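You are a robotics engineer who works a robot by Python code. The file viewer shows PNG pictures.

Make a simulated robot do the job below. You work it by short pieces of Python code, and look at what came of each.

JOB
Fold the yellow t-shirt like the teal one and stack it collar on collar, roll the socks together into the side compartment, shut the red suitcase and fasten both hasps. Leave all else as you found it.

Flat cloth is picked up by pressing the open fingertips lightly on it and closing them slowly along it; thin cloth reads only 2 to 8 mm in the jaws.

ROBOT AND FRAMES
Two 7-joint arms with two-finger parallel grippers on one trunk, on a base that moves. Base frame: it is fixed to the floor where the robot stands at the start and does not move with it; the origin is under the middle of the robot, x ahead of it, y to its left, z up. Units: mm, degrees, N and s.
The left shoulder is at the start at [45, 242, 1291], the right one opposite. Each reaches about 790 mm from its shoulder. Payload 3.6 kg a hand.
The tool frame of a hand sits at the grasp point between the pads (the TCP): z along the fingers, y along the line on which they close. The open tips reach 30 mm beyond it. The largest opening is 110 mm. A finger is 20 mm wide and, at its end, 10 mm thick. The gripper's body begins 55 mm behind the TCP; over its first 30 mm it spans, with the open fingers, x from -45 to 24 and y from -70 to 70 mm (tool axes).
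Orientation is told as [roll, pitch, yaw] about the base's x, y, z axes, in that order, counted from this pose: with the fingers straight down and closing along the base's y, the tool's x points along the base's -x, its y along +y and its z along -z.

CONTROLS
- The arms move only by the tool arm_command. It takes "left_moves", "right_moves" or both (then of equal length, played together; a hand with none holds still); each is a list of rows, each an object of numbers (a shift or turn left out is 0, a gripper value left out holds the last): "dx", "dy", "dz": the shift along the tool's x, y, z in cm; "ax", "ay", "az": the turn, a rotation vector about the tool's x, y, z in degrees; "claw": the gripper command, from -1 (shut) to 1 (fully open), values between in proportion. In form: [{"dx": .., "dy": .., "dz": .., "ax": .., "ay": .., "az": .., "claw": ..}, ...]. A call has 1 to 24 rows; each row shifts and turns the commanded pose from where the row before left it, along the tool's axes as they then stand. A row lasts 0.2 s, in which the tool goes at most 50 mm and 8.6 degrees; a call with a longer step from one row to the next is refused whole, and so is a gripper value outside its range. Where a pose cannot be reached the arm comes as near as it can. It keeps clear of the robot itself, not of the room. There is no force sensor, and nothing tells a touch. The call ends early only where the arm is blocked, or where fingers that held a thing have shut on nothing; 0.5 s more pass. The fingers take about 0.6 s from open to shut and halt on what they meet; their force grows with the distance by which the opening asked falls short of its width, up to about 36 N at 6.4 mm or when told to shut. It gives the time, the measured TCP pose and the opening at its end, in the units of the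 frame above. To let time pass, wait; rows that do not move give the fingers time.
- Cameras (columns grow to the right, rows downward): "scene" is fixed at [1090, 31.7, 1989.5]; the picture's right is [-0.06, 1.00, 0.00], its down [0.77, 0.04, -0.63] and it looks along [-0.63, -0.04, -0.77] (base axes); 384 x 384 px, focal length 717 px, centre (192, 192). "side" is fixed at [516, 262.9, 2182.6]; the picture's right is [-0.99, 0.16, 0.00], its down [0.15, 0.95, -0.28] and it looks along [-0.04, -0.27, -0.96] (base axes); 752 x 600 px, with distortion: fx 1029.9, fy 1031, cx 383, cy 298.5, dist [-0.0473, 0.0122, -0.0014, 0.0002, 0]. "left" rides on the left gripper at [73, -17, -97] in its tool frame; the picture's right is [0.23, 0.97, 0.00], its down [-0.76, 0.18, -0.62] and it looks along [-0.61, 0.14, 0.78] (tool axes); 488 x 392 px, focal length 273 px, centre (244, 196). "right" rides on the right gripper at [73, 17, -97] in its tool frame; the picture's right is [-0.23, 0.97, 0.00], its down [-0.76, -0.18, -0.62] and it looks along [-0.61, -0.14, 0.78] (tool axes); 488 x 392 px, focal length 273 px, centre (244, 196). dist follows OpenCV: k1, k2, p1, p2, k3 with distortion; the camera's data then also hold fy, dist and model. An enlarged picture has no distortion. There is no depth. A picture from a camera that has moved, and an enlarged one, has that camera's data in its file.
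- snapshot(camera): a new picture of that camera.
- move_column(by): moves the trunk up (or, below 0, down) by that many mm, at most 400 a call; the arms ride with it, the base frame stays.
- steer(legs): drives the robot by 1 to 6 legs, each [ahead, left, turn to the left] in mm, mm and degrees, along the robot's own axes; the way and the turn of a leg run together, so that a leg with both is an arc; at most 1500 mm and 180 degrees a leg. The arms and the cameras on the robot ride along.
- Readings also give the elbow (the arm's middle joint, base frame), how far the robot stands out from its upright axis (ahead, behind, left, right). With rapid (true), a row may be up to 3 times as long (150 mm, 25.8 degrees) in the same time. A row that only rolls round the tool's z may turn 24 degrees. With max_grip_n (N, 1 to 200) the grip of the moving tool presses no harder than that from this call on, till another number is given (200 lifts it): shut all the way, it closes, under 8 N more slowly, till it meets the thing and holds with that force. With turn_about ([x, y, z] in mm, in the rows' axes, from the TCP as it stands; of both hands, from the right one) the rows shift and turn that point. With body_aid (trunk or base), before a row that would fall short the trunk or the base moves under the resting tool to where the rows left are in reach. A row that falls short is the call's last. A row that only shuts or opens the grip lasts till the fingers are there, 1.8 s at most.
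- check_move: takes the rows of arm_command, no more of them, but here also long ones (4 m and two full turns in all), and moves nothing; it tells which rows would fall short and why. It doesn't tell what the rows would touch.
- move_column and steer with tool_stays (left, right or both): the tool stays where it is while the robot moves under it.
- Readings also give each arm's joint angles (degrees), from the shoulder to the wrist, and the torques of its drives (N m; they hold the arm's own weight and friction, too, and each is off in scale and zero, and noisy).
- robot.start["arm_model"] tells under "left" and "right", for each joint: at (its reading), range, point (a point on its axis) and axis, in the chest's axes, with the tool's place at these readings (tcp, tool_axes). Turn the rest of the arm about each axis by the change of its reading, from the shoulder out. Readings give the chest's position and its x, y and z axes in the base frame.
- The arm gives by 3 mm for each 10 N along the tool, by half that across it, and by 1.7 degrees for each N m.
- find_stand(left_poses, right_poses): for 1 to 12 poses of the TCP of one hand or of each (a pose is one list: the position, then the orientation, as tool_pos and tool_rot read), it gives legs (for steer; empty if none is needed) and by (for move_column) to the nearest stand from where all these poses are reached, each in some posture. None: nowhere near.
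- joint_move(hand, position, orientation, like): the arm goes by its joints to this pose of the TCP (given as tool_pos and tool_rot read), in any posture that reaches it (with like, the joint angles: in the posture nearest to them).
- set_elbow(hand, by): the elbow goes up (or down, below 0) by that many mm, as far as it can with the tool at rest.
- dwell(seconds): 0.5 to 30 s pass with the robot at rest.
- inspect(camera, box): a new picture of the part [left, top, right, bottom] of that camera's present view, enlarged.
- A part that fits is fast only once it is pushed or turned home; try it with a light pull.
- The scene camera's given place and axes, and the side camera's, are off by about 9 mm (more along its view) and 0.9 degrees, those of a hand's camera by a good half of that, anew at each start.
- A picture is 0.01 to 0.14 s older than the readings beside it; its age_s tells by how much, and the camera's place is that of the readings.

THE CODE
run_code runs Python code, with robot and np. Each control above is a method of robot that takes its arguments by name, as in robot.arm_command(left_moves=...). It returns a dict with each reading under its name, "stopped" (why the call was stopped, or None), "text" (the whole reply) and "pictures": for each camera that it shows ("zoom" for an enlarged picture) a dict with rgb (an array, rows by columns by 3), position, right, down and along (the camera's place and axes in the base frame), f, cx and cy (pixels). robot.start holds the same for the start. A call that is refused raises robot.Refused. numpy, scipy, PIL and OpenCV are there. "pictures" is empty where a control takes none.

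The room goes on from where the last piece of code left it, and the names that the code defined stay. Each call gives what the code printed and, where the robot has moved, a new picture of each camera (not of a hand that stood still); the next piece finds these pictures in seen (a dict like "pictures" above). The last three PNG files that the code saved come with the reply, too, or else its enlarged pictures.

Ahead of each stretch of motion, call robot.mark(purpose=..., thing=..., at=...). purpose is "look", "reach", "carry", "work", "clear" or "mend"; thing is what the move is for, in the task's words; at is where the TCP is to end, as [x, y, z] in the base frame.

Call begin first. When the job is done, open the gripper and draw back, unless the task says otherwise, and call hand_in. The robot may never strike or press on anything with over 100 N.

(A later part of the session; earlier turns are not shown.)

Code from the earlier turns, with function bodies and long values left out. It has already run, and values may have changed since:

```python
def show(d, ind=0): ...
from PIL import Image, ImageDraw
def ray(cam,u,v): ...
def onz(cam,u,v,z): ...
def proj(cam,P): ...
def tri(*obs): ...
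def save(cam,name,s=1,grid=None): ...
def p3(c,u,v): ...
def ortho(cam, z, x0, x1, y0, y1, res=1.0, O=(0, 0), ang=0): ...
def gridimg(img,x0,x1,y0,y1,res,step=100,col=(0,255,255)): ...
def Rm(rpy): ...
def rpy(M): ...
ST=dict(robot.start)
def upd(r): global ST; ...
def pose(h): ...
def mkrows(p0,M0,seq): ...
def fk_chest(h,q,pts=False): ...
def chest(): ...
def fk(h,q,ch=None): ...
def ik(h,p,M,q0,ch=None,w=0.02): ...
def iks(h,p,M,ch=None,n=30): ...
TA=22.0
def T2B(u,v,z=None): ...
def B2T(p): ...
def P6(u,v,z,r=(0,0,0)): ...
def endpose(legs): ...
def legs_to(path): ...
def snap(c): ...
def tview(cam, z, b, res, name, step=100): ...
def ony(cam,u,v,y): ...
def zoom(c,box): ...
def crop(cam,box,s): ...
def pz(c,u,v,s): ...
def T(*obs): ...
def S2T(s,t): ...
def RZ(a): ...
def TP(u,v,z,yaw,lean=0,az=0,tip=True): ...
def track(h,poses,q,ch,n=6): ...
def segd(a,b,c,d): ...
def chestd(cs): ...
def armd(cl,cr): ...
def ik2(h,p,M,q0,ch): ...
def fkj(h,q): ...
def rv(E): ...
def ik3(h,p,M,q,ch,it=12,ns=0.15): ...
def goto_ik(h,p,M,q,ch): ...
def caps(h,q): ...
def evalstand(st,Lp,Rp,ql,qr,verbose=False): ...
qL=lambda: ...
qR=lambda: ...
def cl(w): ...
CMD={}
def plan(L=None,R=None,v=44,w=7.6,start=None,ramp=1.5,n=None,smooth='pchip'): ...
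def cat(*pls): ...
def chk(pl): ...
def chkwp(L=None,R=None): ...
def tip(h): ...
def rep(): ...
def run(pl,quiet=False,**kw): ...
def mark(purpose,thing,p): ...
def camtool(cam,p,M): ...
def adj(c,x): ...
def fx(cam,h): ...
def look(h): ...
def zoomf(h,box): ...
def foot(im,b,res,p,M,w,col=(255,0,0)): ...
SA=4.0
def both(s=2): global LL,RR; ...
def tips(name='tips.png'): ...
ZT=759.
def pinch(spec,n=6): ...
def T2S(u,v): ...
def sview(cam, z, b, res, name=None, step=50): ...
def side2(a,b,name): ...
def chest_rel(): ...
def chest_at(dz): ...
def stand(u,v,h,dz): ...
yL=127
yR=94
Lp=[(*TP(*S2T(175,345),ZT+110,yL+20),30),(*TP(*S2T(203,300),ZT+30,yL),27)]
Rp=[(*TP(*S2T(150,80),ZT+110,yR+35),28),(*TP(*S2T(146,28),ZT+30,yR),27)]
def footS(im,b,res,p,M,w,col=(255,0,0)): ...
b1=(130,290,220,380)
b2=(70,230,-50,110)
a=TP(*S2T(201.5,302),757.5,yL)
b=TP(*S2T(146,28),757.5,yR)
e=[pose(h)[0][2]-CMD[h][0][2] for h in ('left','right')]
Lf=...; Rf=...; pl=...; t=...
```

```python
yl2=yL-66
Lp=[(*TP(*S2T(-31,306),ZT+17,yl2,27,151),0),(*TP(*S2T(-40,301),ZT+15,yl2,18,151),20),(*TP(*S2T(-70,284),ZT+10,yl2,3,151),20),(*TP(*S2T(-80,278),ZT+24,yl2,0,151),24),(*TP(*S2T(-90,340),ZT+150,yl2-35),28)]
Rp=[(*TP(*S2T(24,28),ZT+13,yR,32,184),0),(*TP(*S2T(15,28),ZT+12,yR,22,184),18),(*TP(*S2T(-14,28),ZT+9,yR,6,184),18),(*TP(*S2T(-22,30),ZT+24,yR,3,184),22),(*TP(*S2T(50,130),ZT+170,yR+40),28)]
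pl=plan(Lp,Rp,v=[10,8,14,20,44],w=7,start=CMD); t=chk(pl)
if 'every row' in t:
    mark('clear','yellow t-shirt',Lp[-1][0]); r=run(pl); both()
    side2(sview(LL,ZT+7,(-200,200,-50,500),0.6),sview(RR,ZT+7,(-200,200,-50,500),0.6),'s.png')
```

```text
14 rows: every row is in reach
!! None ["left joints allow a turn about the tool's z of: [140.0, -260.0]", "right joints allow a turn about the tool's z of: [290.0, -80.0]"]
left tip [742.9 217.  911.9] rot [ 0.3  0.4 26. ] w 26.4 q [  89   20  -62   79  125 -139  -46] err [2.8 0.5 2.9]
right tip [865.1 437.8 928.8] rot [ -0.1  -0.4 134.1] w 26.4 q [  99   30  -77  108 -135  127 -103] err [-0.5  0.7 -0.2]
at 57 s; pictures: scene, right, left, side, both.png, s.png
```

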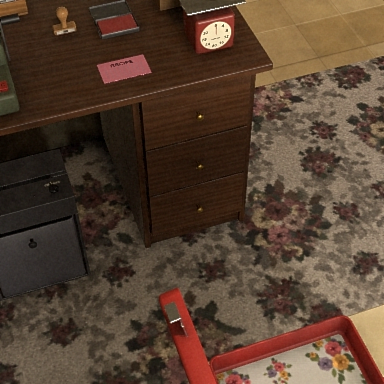

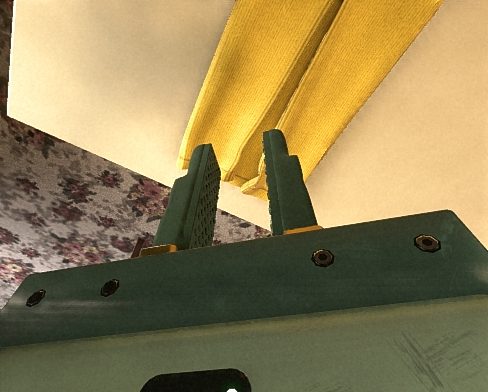

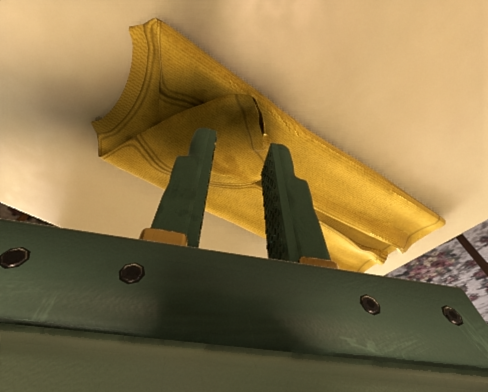

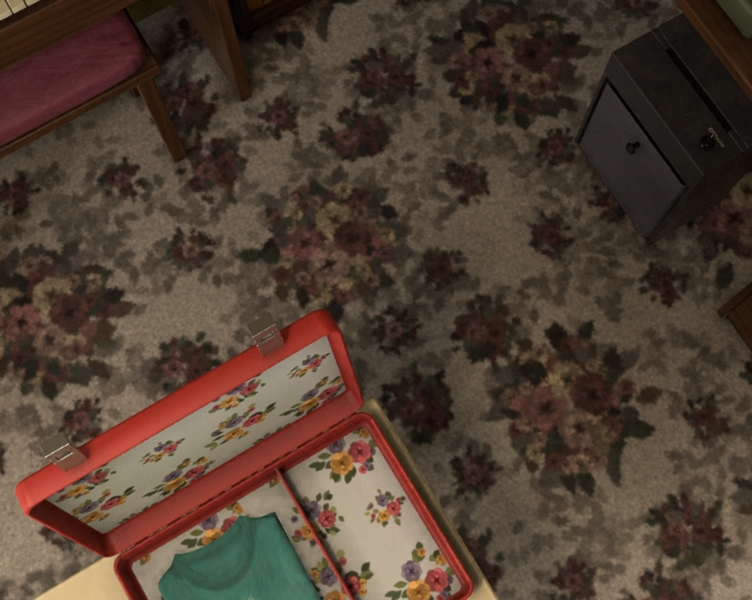

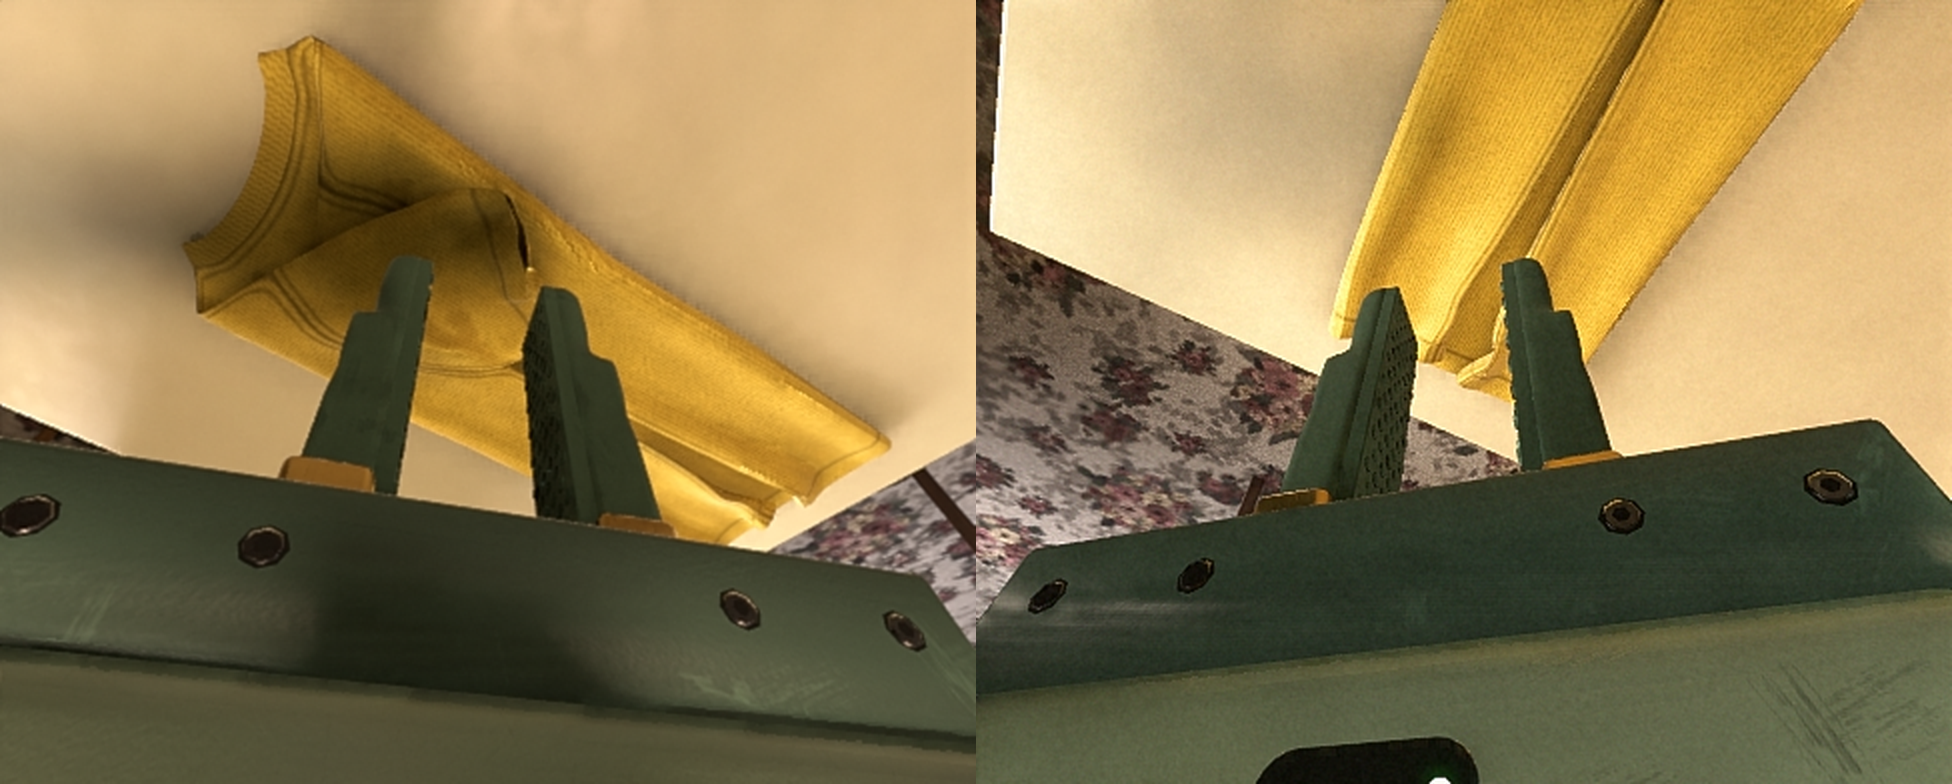

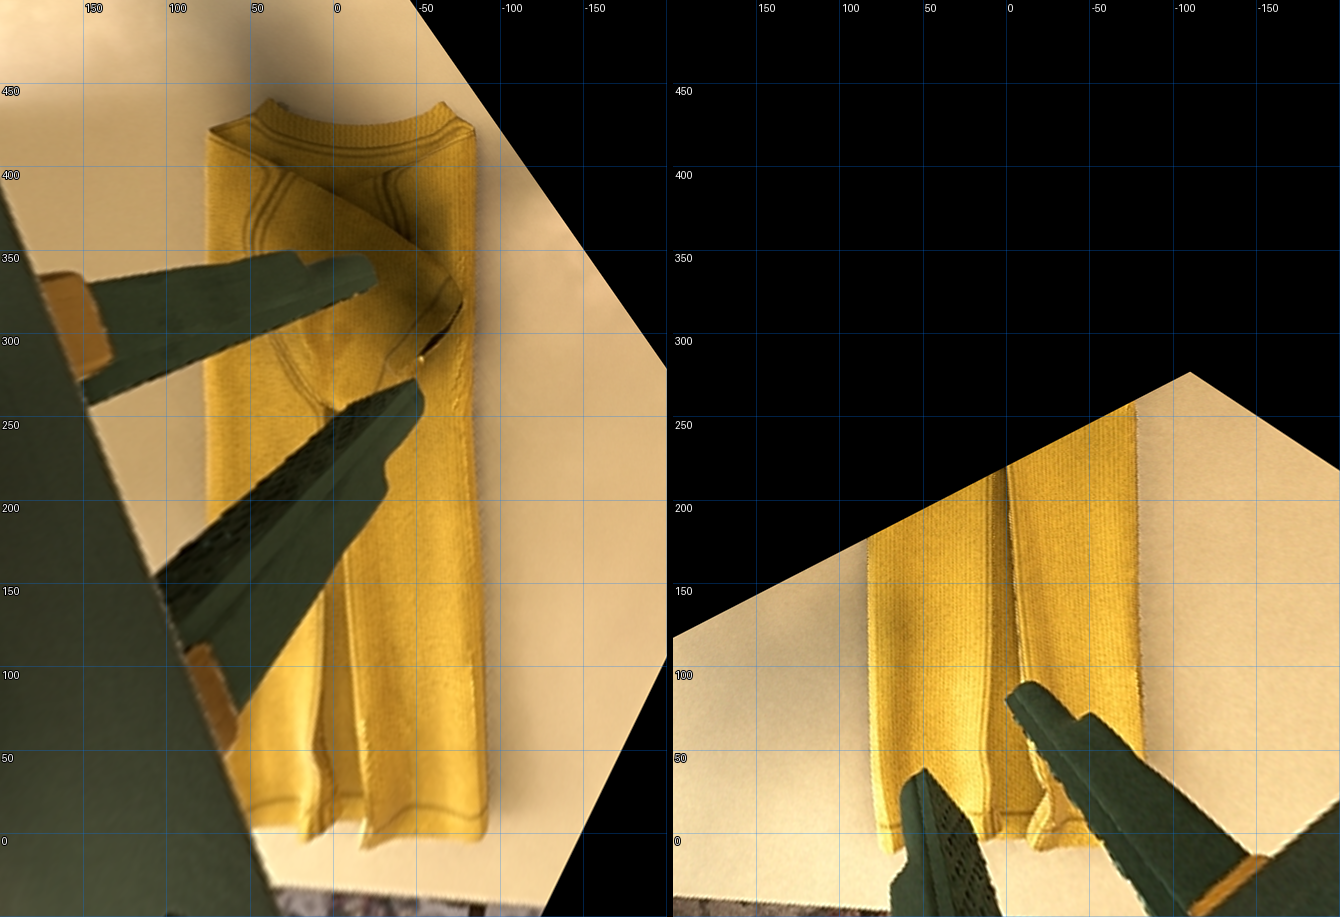

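```python
def TS(s,t,z,yaw,ls=0,lt=0):
    """tips at shirt coordinates; wrist leans by ls toward +s and lt toward +t"""
    return TP(*S2T(s,t),z,yaw,np.hypot(ls,lt),SA+np.degrees(np.arctan2(-lt,ls)))
yl,yr=SA,180+SA
Lk=[TS(-70,405,ZT+45,yl,-5,3),TS(-70,409,ZT,yl,-5,3),TS(-70,345,ZT+75,yl,-5,-8)]
Rk=[TS(62,400,ZT+45,yr,5,3),TS(62,408,ZT,yr,5,3),TS(62,345,ZT+75,yr,5,-8)]
chkwp(Lk,Rk)
ch=chest(); ql,qr=qL(),qR()
for a,b in zip(Lk,Rk):
    ql,e,m=goto_ik('left',*a,ql,ch); qr,e2,m2=goto_ik('right',*b,qr,ch)
print(ql,qr)
Ld=[TS(-70,27,ZT+18,yl,-5,-30),TS(-70,-15,ZT+12,yl,-5,-5),TS(-80,10,ZT+70,yl+60,-12,0),TS(-72,22,ZT,94,-14,0)]
Rd=[TS(62,27,ZT+18,yr,5,-30),TS(62,-15,ZT+12,yr,5,-5),TS(90,10,ZT+70,yr-60,18,0),TS(66,22,ZT,94,20,0)]
for st in [(1355,590,-190,-180),(1355,560,-190,-180),(1350,520,-195,-180),(1355,620,-186,-180),(1350,480,-195,-180),(1345,460,-200,-180)]:
    ch=stand(*st); c1,C1=chest(); p=(Lk[-1][0]+Rk[-1][0])/2; pe=ch[0]+ch[1]@C1.T@(p-c1)
    print(st,'hands at',T2S(*B2T(pe)[:2]),evalstand(st,Ld,Rd,ql,qr))
```

```text
every row is in reach
[  84.2   16.3  -69.4   73.   120.7 -138.1  -69.7] [  93.3   -0.2  -90.3   92.3 -134.2   98.3 -123.2]
(1355, 590, -190, -180) hands at [33.9 -1.2] err 0 0 margin 22 14 chest 132 arms 31
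(1355, 560, -190, -180) hands at [31.8 28.8] err 19 0 margin 0 20 chest 131 arms -2
(1350, 520, -195, -180) hands at [27.  23.5] err 0 0 margin 16 19 chest 129 arms 33
(1355, 620, -186, -180) hands at [36.3  4.9] err 0 0 margin 18 14 chest 136 arms 21
(1350, 480, -195, -180) hands at [24.2 63.4] err 17 0 margin 10 19 chest 135 arms 33
(1345, 460, -200, -180) hands at [24.8 38.5] err 25 0 margin 0 14 chest 135 arms 19
at 57 s; pictures: scene, side
```

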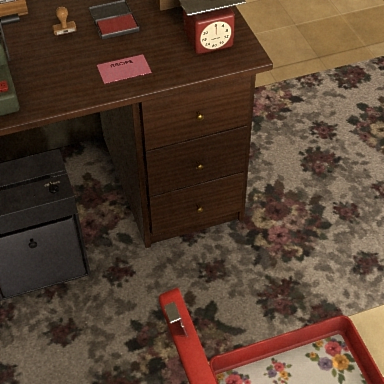

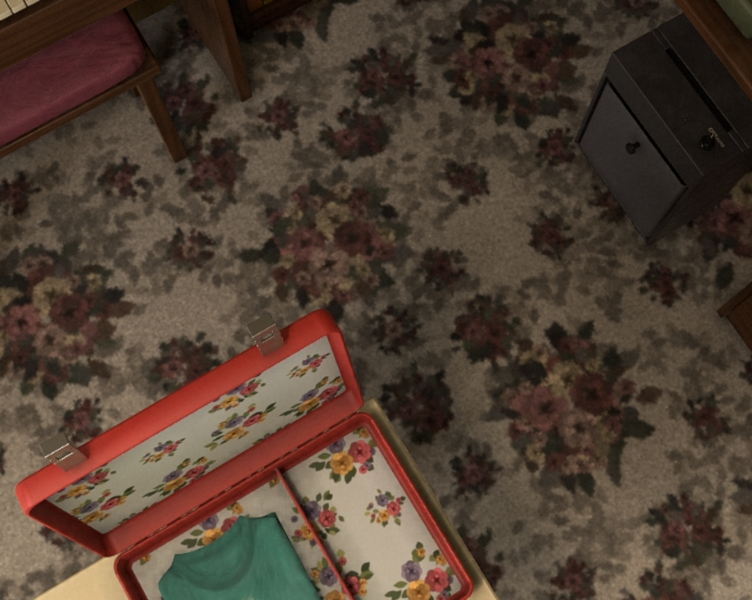

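```python
x_,y_,h_=ST['robot x, y, heading']; st1=(*B2T([x_,y_]),h_-TA)
Ld=[TS(-70,27,ZT+18,yl,-4,-26),TS(-70,-15,ZT+12,yl,-4,-3),TS(-80,10,ZT+70,yl+60,-12,0),TS(-72,22,ZT,94,-14,0)]
for dz in (-180,-260,-300):
    ch1=stand(*st1,dz); ql,qr=qL(),qR()
    print(dz,'pick',evalstand((*st1,dz),Lk,Rk,ql,qr))
    for a,b in zip(Lk,Rk):
        ql,e,m=goto_ik('left',*a,ql,ch1); qr,e2,m2=goto_ik('right',*b,qr,ch1)
    for st in [(1325,500,-186),(1330,520,-186),(1325,470,-190),(1330,490,-190),(1320,440,-194),(1340,550,-184)]:
        ch=stand(*st,dz); p=(Lk[-1][0]+Rk[-1][0])/2; pe=ch[0]+ch[1]@ch1[1].T@(p-ch1[0])
        print('  ',st,'leg',round(np.hypot(st[0]-1050,st[1]-585)),'hands',T2S(*B2T(pe)[:2]),evalstand((*st,dz),Ld,Rd,ql,qr))
```

```text
-180 pick err 0 0 margin 26 1 chest 122 arms 21
   (1325, 500, -186) leg 288 hands [ -0.5 123. ] err 59 0 margin 0 15 chest 107 arms 24
   (1330, 520, -186) leg 287 hands [  5.8 103.4] err 24 0 margin 0 16 chest 109 arms 15
   (1325, 470, -190) leg 298 hands [ -3. 117.] err 45 0 margin 0 15 chest 113 arms 26
   (1330, 490, -190) leg 296 hands [ 3.3 97.4] err 9 0 margin 4 16 chest 114 arms 40
   (1320, 440, -194) leg 306 hands [ -8.  110.8] err 27 0 margin 0 15 chest 117 arms 27
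   (1340, 550, -184) leg 292 hands [19.1 92. ] err 14 0 margin 4 18 chest 116 arms 33
-260 pick err 0 0 margin 25 3 chest 116 arms 43
   (1325, 500, -186) leg 288 hands [ -0.5 123. ] err 0 0 margin 10 17 chest 62 arms 41
   (1330, 520, -186) leg 287 hands [  5.8 103.4] err 0 0 margin 15 18 chest 64 arms 41
   (1325, 470, -190) leg 298 hands [ -3. 117.] err 0 0 margin 12 17 chest 68 arms 41
   (1330, 490, -190) leg 296 hands [ 3.3 97.4] err 0 0 margin 16 18 chest 69 arms 41
   (1320, 440, -194) leg 306 hands [ -8.  110.8] err 0 0 margin 14 17 chest 72 arms 41
   (1340, 550, -184) leg 292 hands [19.1 92. ] err 0 0 margin 16 19 chest 71 arms 41
-300 pick err 0 0 margin 18 3 chest 94 arms 50
   (1325, 500, -186) leg 288 hands [ -0.5 123. ] err 0 0 margin 13 17 chest 47 arms 41
   (1330, 520, -186) leg 287 hands [  5.8 103.4] err 0 0 margin 16 19 chest 49 arms 41
   (1325, 470, -190) leg 298 hands [ -3. 117.] err 0 0 margin 15 18 chest 53 arms 41
   (1330, 490, -190) leg 296 hands [ 3.3 97.4] err 0 0 margin 15 19 chest 53 arms 41
   (1320, 440, -194) leg 306 hands [ -8.  110.8] err 0 0 margin 13 18 chest 57 arms 41
   (1340, 550, -184) leg 292 hands [19.1 92. ] err 0 0 margin 16 20 chest 56 arms 41
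at 57 s; pictures: none, as the robot has not moved
```

```python
mark('reach','yellow t-shirt',pose('left')[0]-[0,0,80])
r=upd(robot.move_column(by=-80)); print(r['stopped'],r['text'].split('\n')[-3:]); CMD.clear(); rep(); print(chest_rel())
Lp=[(*TS(-75,385,ZT+65,yl+12,-4,2),30),(*TS(-70,409,ZT+32,yl,-4,3),33)]
Rp=[(*TS(70,300,ZT+75,yr-20,5,2),30),(*TS(62,408,ZT+32,yr,5,3),33)]
pl=plan(Lp,Rp); t=chk(pl)
if 'every row' in t:
    mark('reach','yellow t-shirt',Lp[-1][0]); r=run(pl); both()
    b1=(-120,110,320,480)
    side2(footS(sview(LL,ZT+6,b1,0.3,None,20),b1,0.3,*pose('left'),33),footS(sview(RR,ZT+6,b1,0.3,None,20),b1,0.3,*pose('right'),33),'s.png')
```

```text
None ['stands out: [660.0, 320.0, 430.0, 440.0]', 'chest position: [1496.0, 760.6, 1031.9]', 'chest axes: [[-0.8904, -0.325, -0.3188], [0.3428, -0.9394, 0.0001], [-0.2995, -0.1093, 0.9478]]']
left tip [744.1 216.9 832.9] rot [ 0.4  0.9 26.2] w 26.4 q [ 105   27  -80   90  128 -121  -48] err None
right tip [865.4 437.8 849.8] rot [  0.   -0.2 134. ] w 26.4 q [ 118   33  -93  116 -116  108  -88] err None
(array([ 111.3,   -0.8, 1031.9]), array([[ 0.9, -0. ,  0.3],
       [ 0. ,  1. ,  0. ],
       [-0.3,  0. ,  0.9]]))
9 rows: every row is in reach
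!! None ["left joints allow a turn about the tool's z of: [120.0, -290.0]", "right joints allow a turn about the tool's z of: [310.0, -50.0]"]
left tip [765.  150.6 789.4] rot [ 2.9 -4.4  3.8] w 32.5 q [  94   38  -72   95  127 -123  -76] err [-0.6  0.3 -1.6]
right tip [896.4 159.8 791.3] rot [  -2.9   -4.8 -176.1] w 32.3 q [ 116  -21 -100   76 -116  100 -120] err [-0.3 -0.6  0.4]
at 61 s; pictures: scene, right, left, side, both.png, s.png
```

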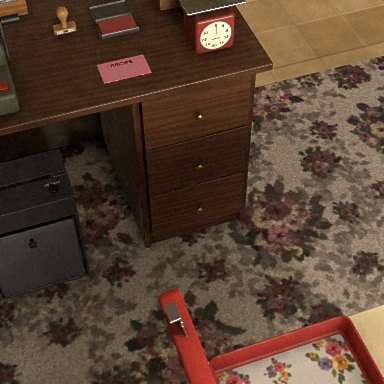

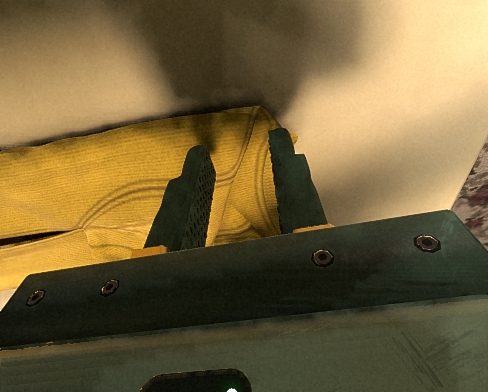

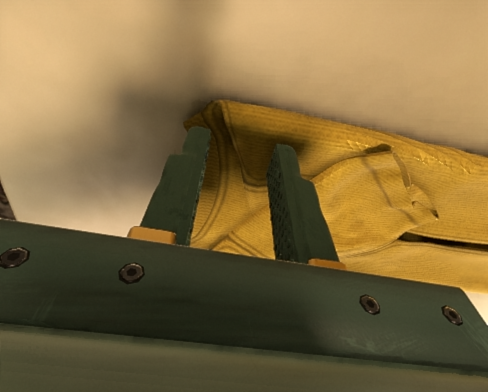

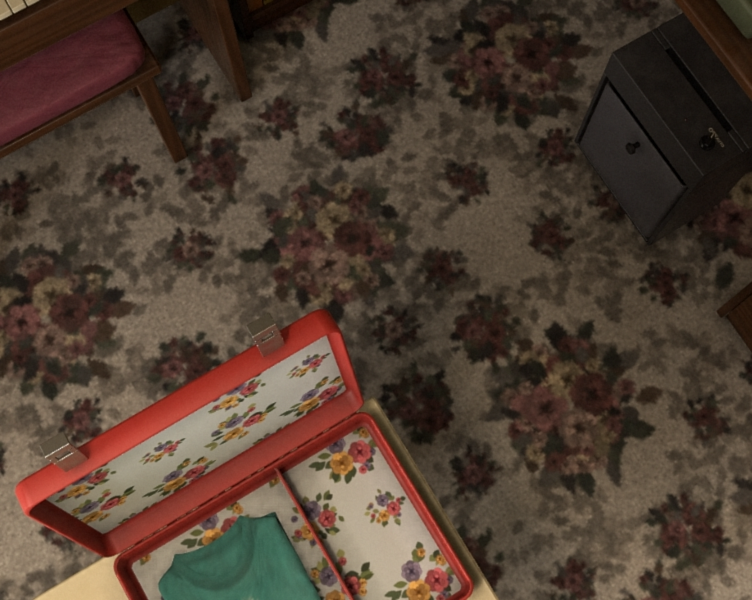

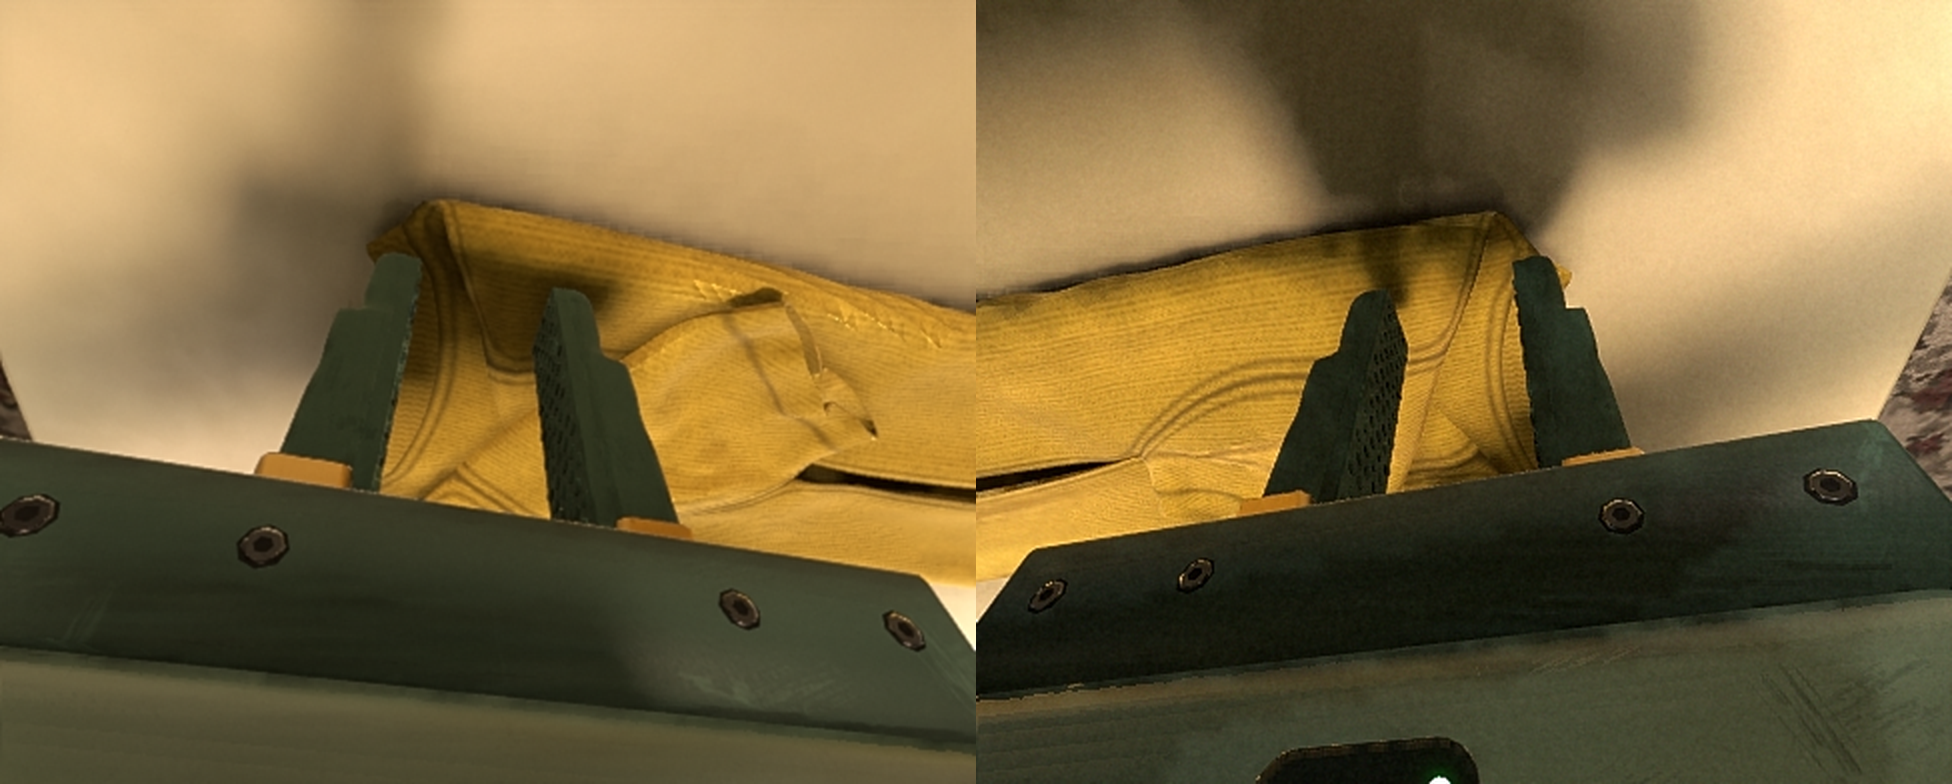

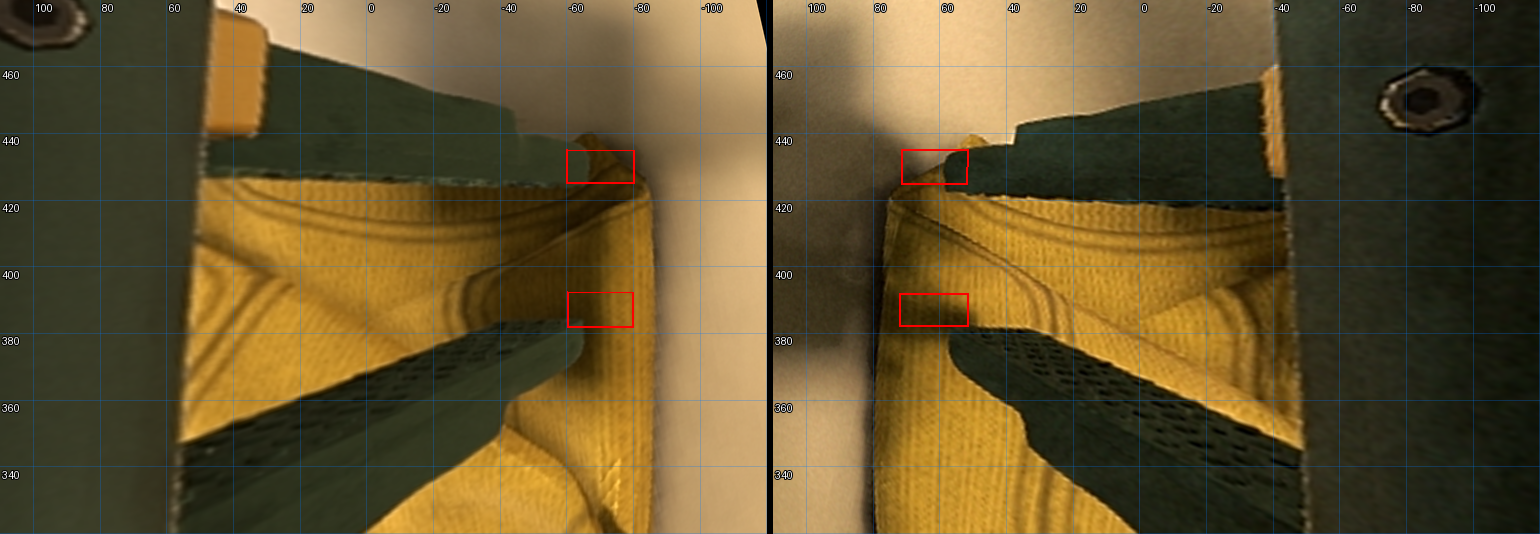

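```python
a=TS(-69,407,760,yl,-4,3); b=TS(62,405.5,760,yr,5,3)
pl=plan([TS(-69,407,772,yl,-4,3),a],[TS(62,405.5,772,yr,5,3),b],v=[20,8]); mark('reach','yellow t-shirt',a[0]); r=run(pl)
e=[pose(h)[0][2]-CMD[h][0][2] for h in ('left','right')]; print(e)
if min(e)>1.2 and max(e)<6:
    pl=pinch({'left':(32.5,13),'right':(32.3,-13)},n=6); mark('work','yellow t-shirt',pl['end']['left'][0]); r=run(pl)
tips()
```

```text
!! None ["left joints allow a turn about the tool's z of: [110.0, -290.0]", "right joints allow a turn about the tool's z of: [310.0, -50.0]"]
left tip [766.6 152.2 762.2] rot [ 3.2 -3.9  3.9] w 32.3 q [  90   38  -71   96  122 -120  -79] err [0.6 0.2 2.2]
right tip [896.7 162.8 762.5] rot [  -3.2   -5.3 -175.6] w 32.3 q [ 113  -21 -102   77 -117   97 -118] err [0.2 0.  2.5]
[np.float64(2.2141590572476844), np.float64(2.455220846261682)]
!! None ["left joints allow a turn about the tool's z of: [120.0, -290.0]", "right joints allow a turn about the tool's z of: [310.0, -60.0]"]
left tip [765.6 164.9 763.2] rot [ 3.2 -3.8  4. ] w 2.4 q [  90   36  -72   95  122 -120  -77] err [ 0.6 -0.1  2.5]
right tip [895.3 175.2 763.4] rot [  -2.9   -5.3 -175.6] w 6.6 q [ 113  -18 -102   80 -118   96 -117] err [-0.1 -0.6  2.7]
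at 64 s; pictures: scene, right, left, side, tips.png
```

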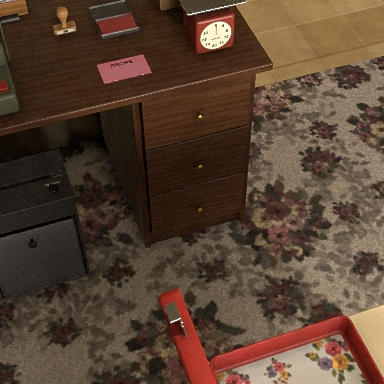

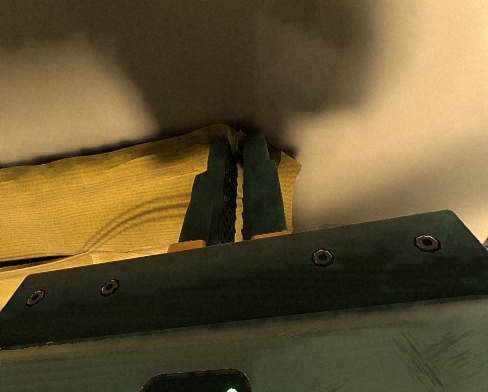

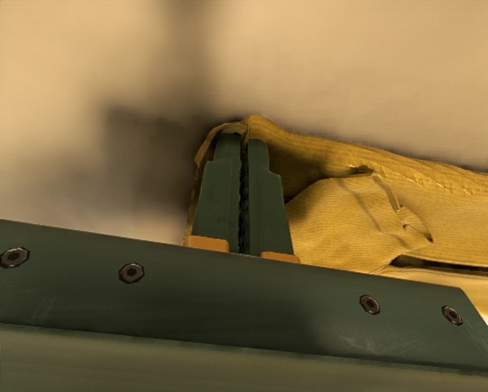

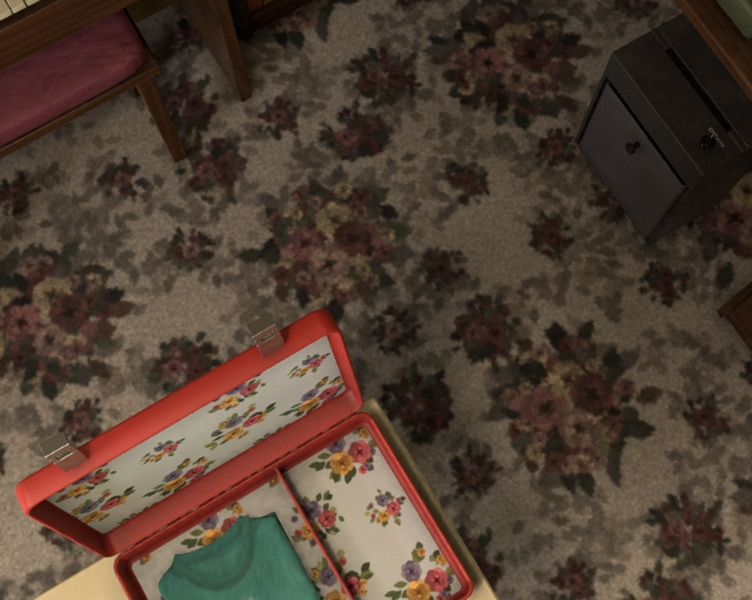

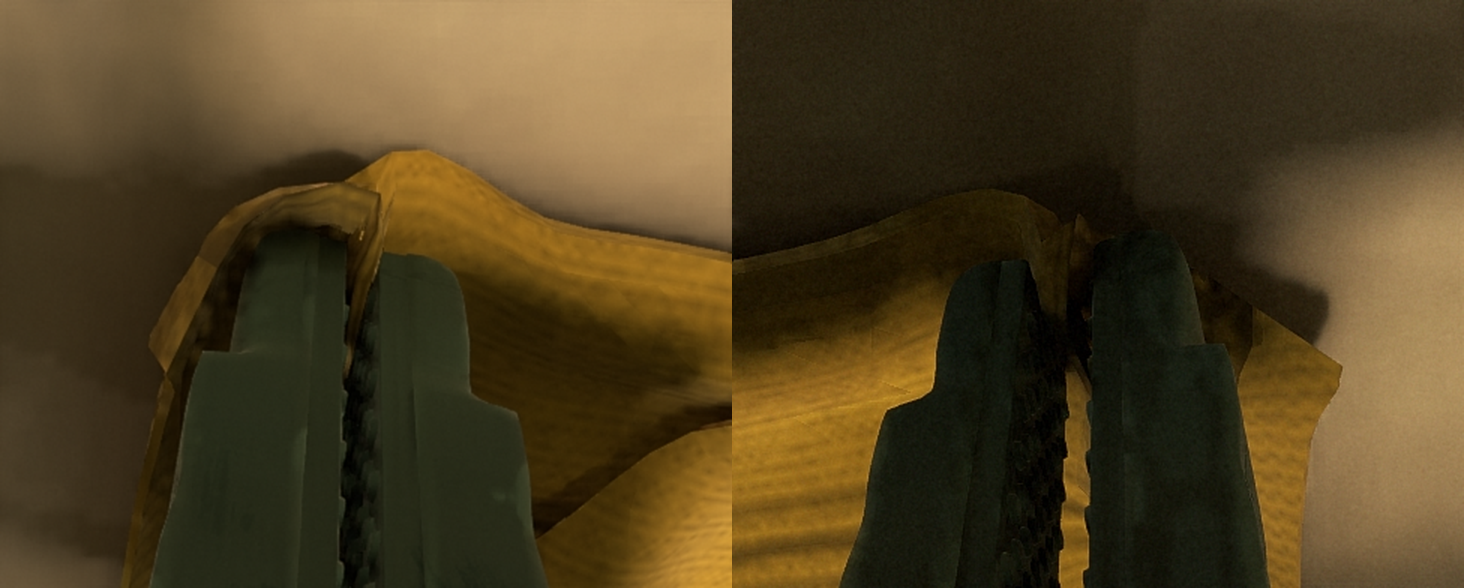

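```python
Lp=[TS(-69,378,ZT+40,yl,-4,0),TS(-68,352,ZT+70,yl+2,-4,-5),TS(-68,325,ZT+76,yl+4,-4,-8)]
Rp=[TS(62,375,ZT+40,yr,5,0),TS(61,346,ZT+70,yr+2,5,-5),TS(61,316,ZT+76,yr+4,5,-8)]
pl=plan(Lp,Rp,v=20,start=CMD,smooth='cubic'); t=chk(pl)
if 'every row' in t:
    mark('work','yellow t-shirt',Lp[-1][0]); r=run(pl); both()
```

```text
8 rows: every row is in reach
!! None ["left joints allow a turn about the tool's z of: [130.0, -270.0]", "right joints allow a turn about the tool's z of: [320.0, -60.0]"]
left tip [761.4 233.8 835.9] rot [-8.  -3.4  8.2] w 2.4 q [ 109   20  -85   84  138 -130  -58] err [ 0.3 -0.3  1. ]
right tip [888.6 251.9 834.4] rot [   7.4   -5.6 -172.3] w 6.3 q [ 117    5  -93  104 -116   94 -118] err [-0.6 -0.5 -0.6]
at 66 s; pictures: scene, right, left, side, both.png
```

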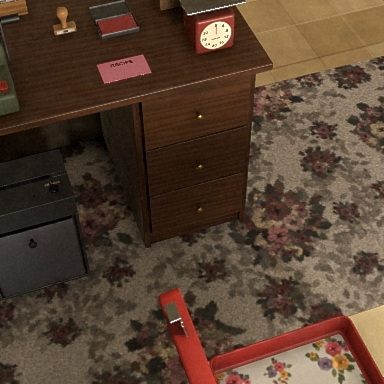

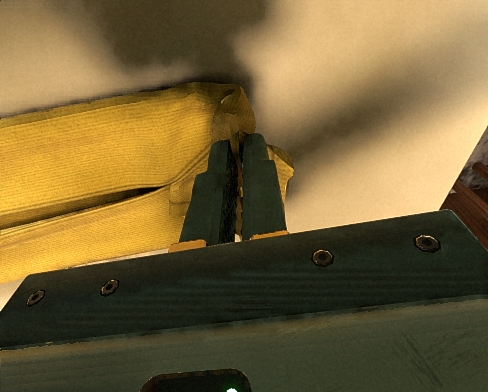

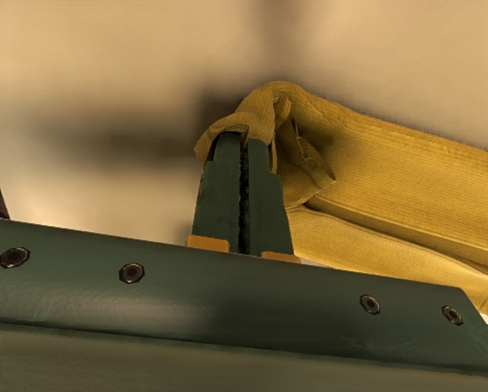

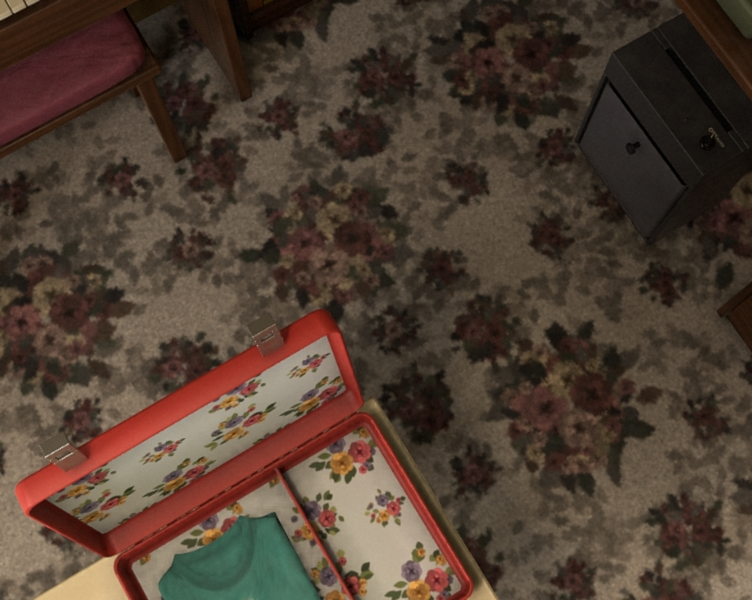

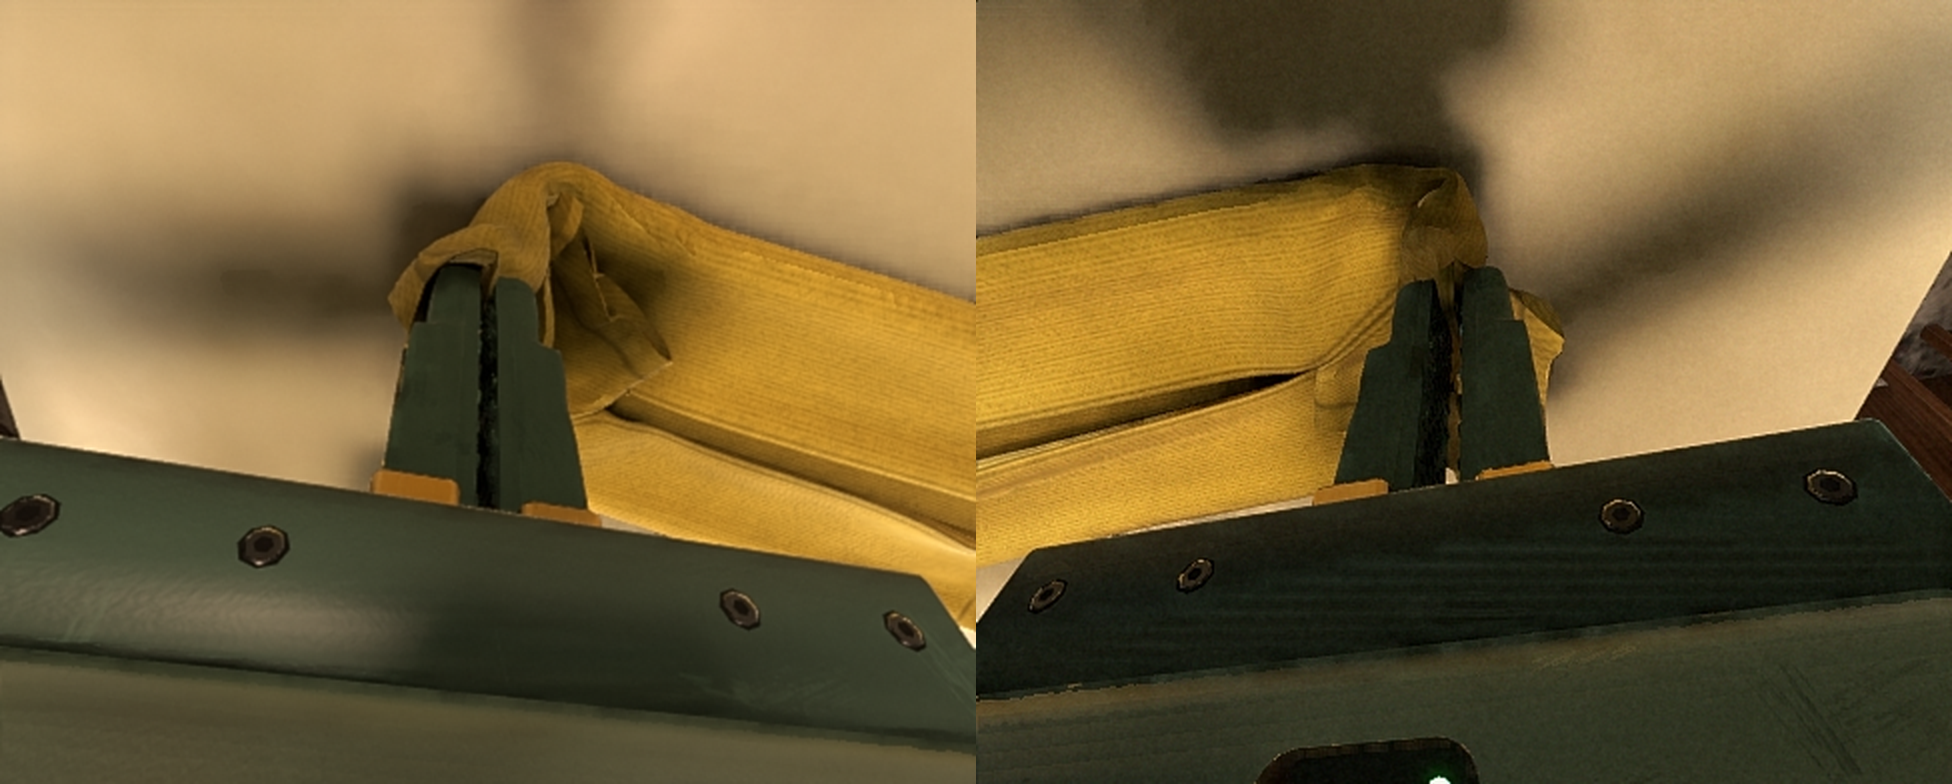

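```python
legs=legs_to([(1326,462,-191)]); print(legs)
mark('work','yellow t-shirt',T2B(*S2T(-68,82),865))
r=upd(robot.steer(legs=legs)); print(endpose([]),r['stopped'],r['text'].split('\n')[-1][:80]); CMD.clear(); rep()
print(T2S(*tip('left')[:2]),T2S(*tip('right')[:2]))
both(); b1=(-150,150,-60,300)
side2(sview(LL,ZT+6,b1,0.45,None,25),sview(RR,ZT+6,b1,0.45,None,25),'s.png')
```

```text
[[21.9, -143.7, -9.0]]
(array([1327.6,  464.6]), -190.9) None chest axes: [[-0.9302, -0.1807, -0.3196], [0.1905, -0.9817, 0.0005], [-0.3138, -
left tip [749.7 471.3 835.6] rot [-8.  -3.4 -0.8] w 2.4 q [ 109   20  -85   84  138 -130  -58] err None
right tip [878.8 469.8 834.8] rot [  7.7  -5.7 178.5] w 6.3 q [ 117    5  -93  105 -116   94 -118] err None
[-63.1  87.5] [65.6 98. ]
at 68 s; pictures: scene, right, left, side, both.png, s.png
```

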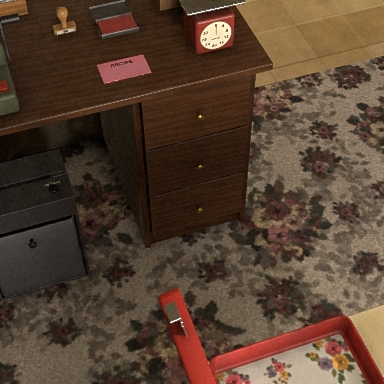

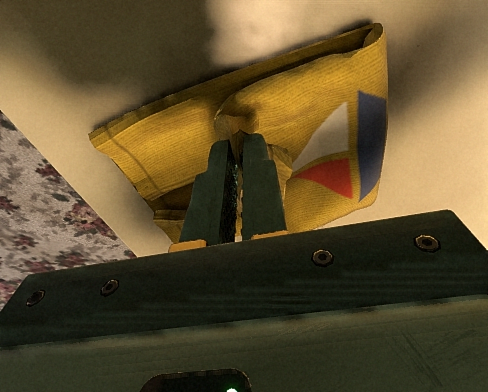

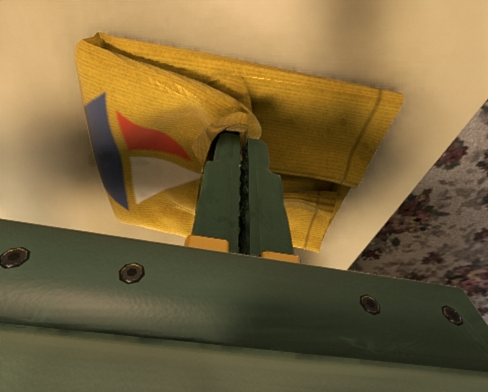

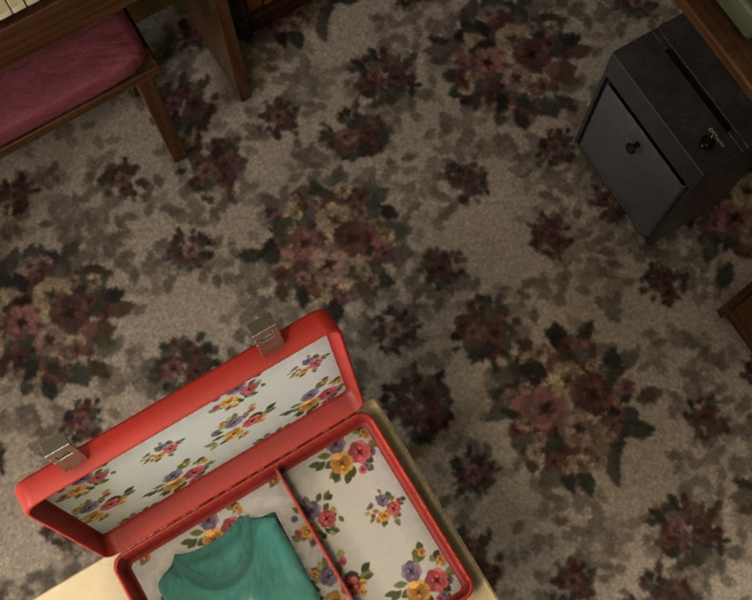

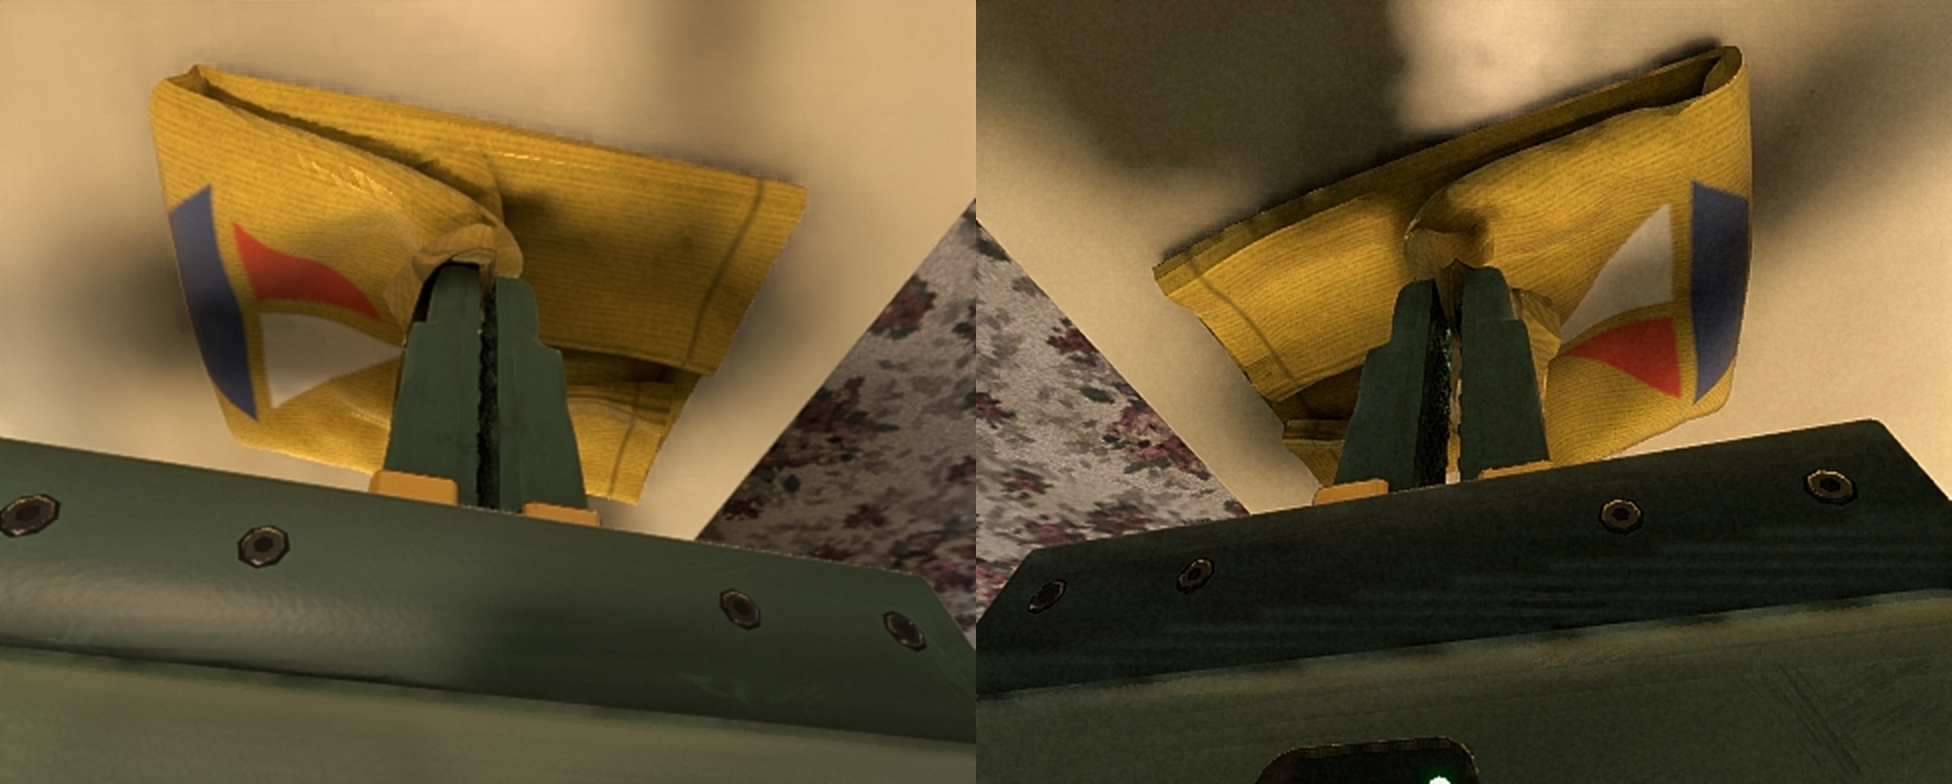

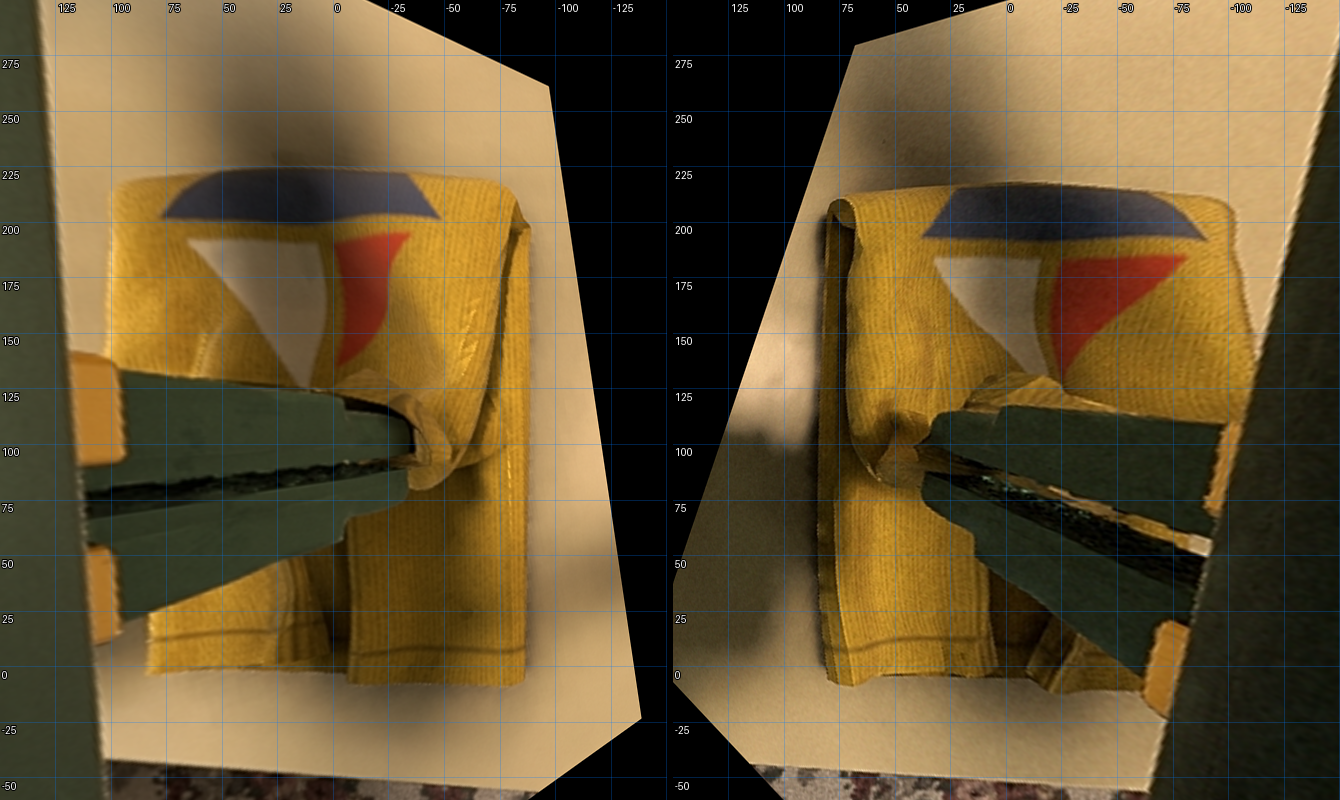

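```python
Lp=[TS(-67,55,ZT+58,yl-2,-4,-16),TS(-68,22,ZT+24,yl,-4,-27)]
Rp=[TS(65,60,ZT+58,yr-2,5,-16),TS(64,25,ZT+24,yr,5,-27)]
pl=plan(Lp,Rp,v=18,w=5,smooth='cubic'); t=chk(pl)
if 'every row' in t:
    mark('work','yellow t-shirt',Lp[-1][0]); r=run(pl); both()
    side2(sview(LL,ZT+12,b1,0.45,None,25),sview(RR,ZT+12,b1,0.45,None,25),'s.png')
```

```text
8 rows: every row is in reach
!! None ["left joints allow a turn about the tool's z of: [130.0, -250.0]", "right joints allow a turn about the tool's z of: [340.0, -40.0]"]
left tip [740.7 535.9 783.5] rot [-27.1  -3.6   4.8] w 2.4 q [ 107  -10  -98   44  143 -141  -58] err [ 0.7 -0.1  0.5]
right tip [871.3 542.1 783.3] rot [  26.9   -4.8 -177.1] w 6.1 q [ 100   30  -90  115 -113   74 -133] err [-0.6 -0.7  0.4]
at 70 s; pictures: scene, right, left, side, both.png, s.png
```

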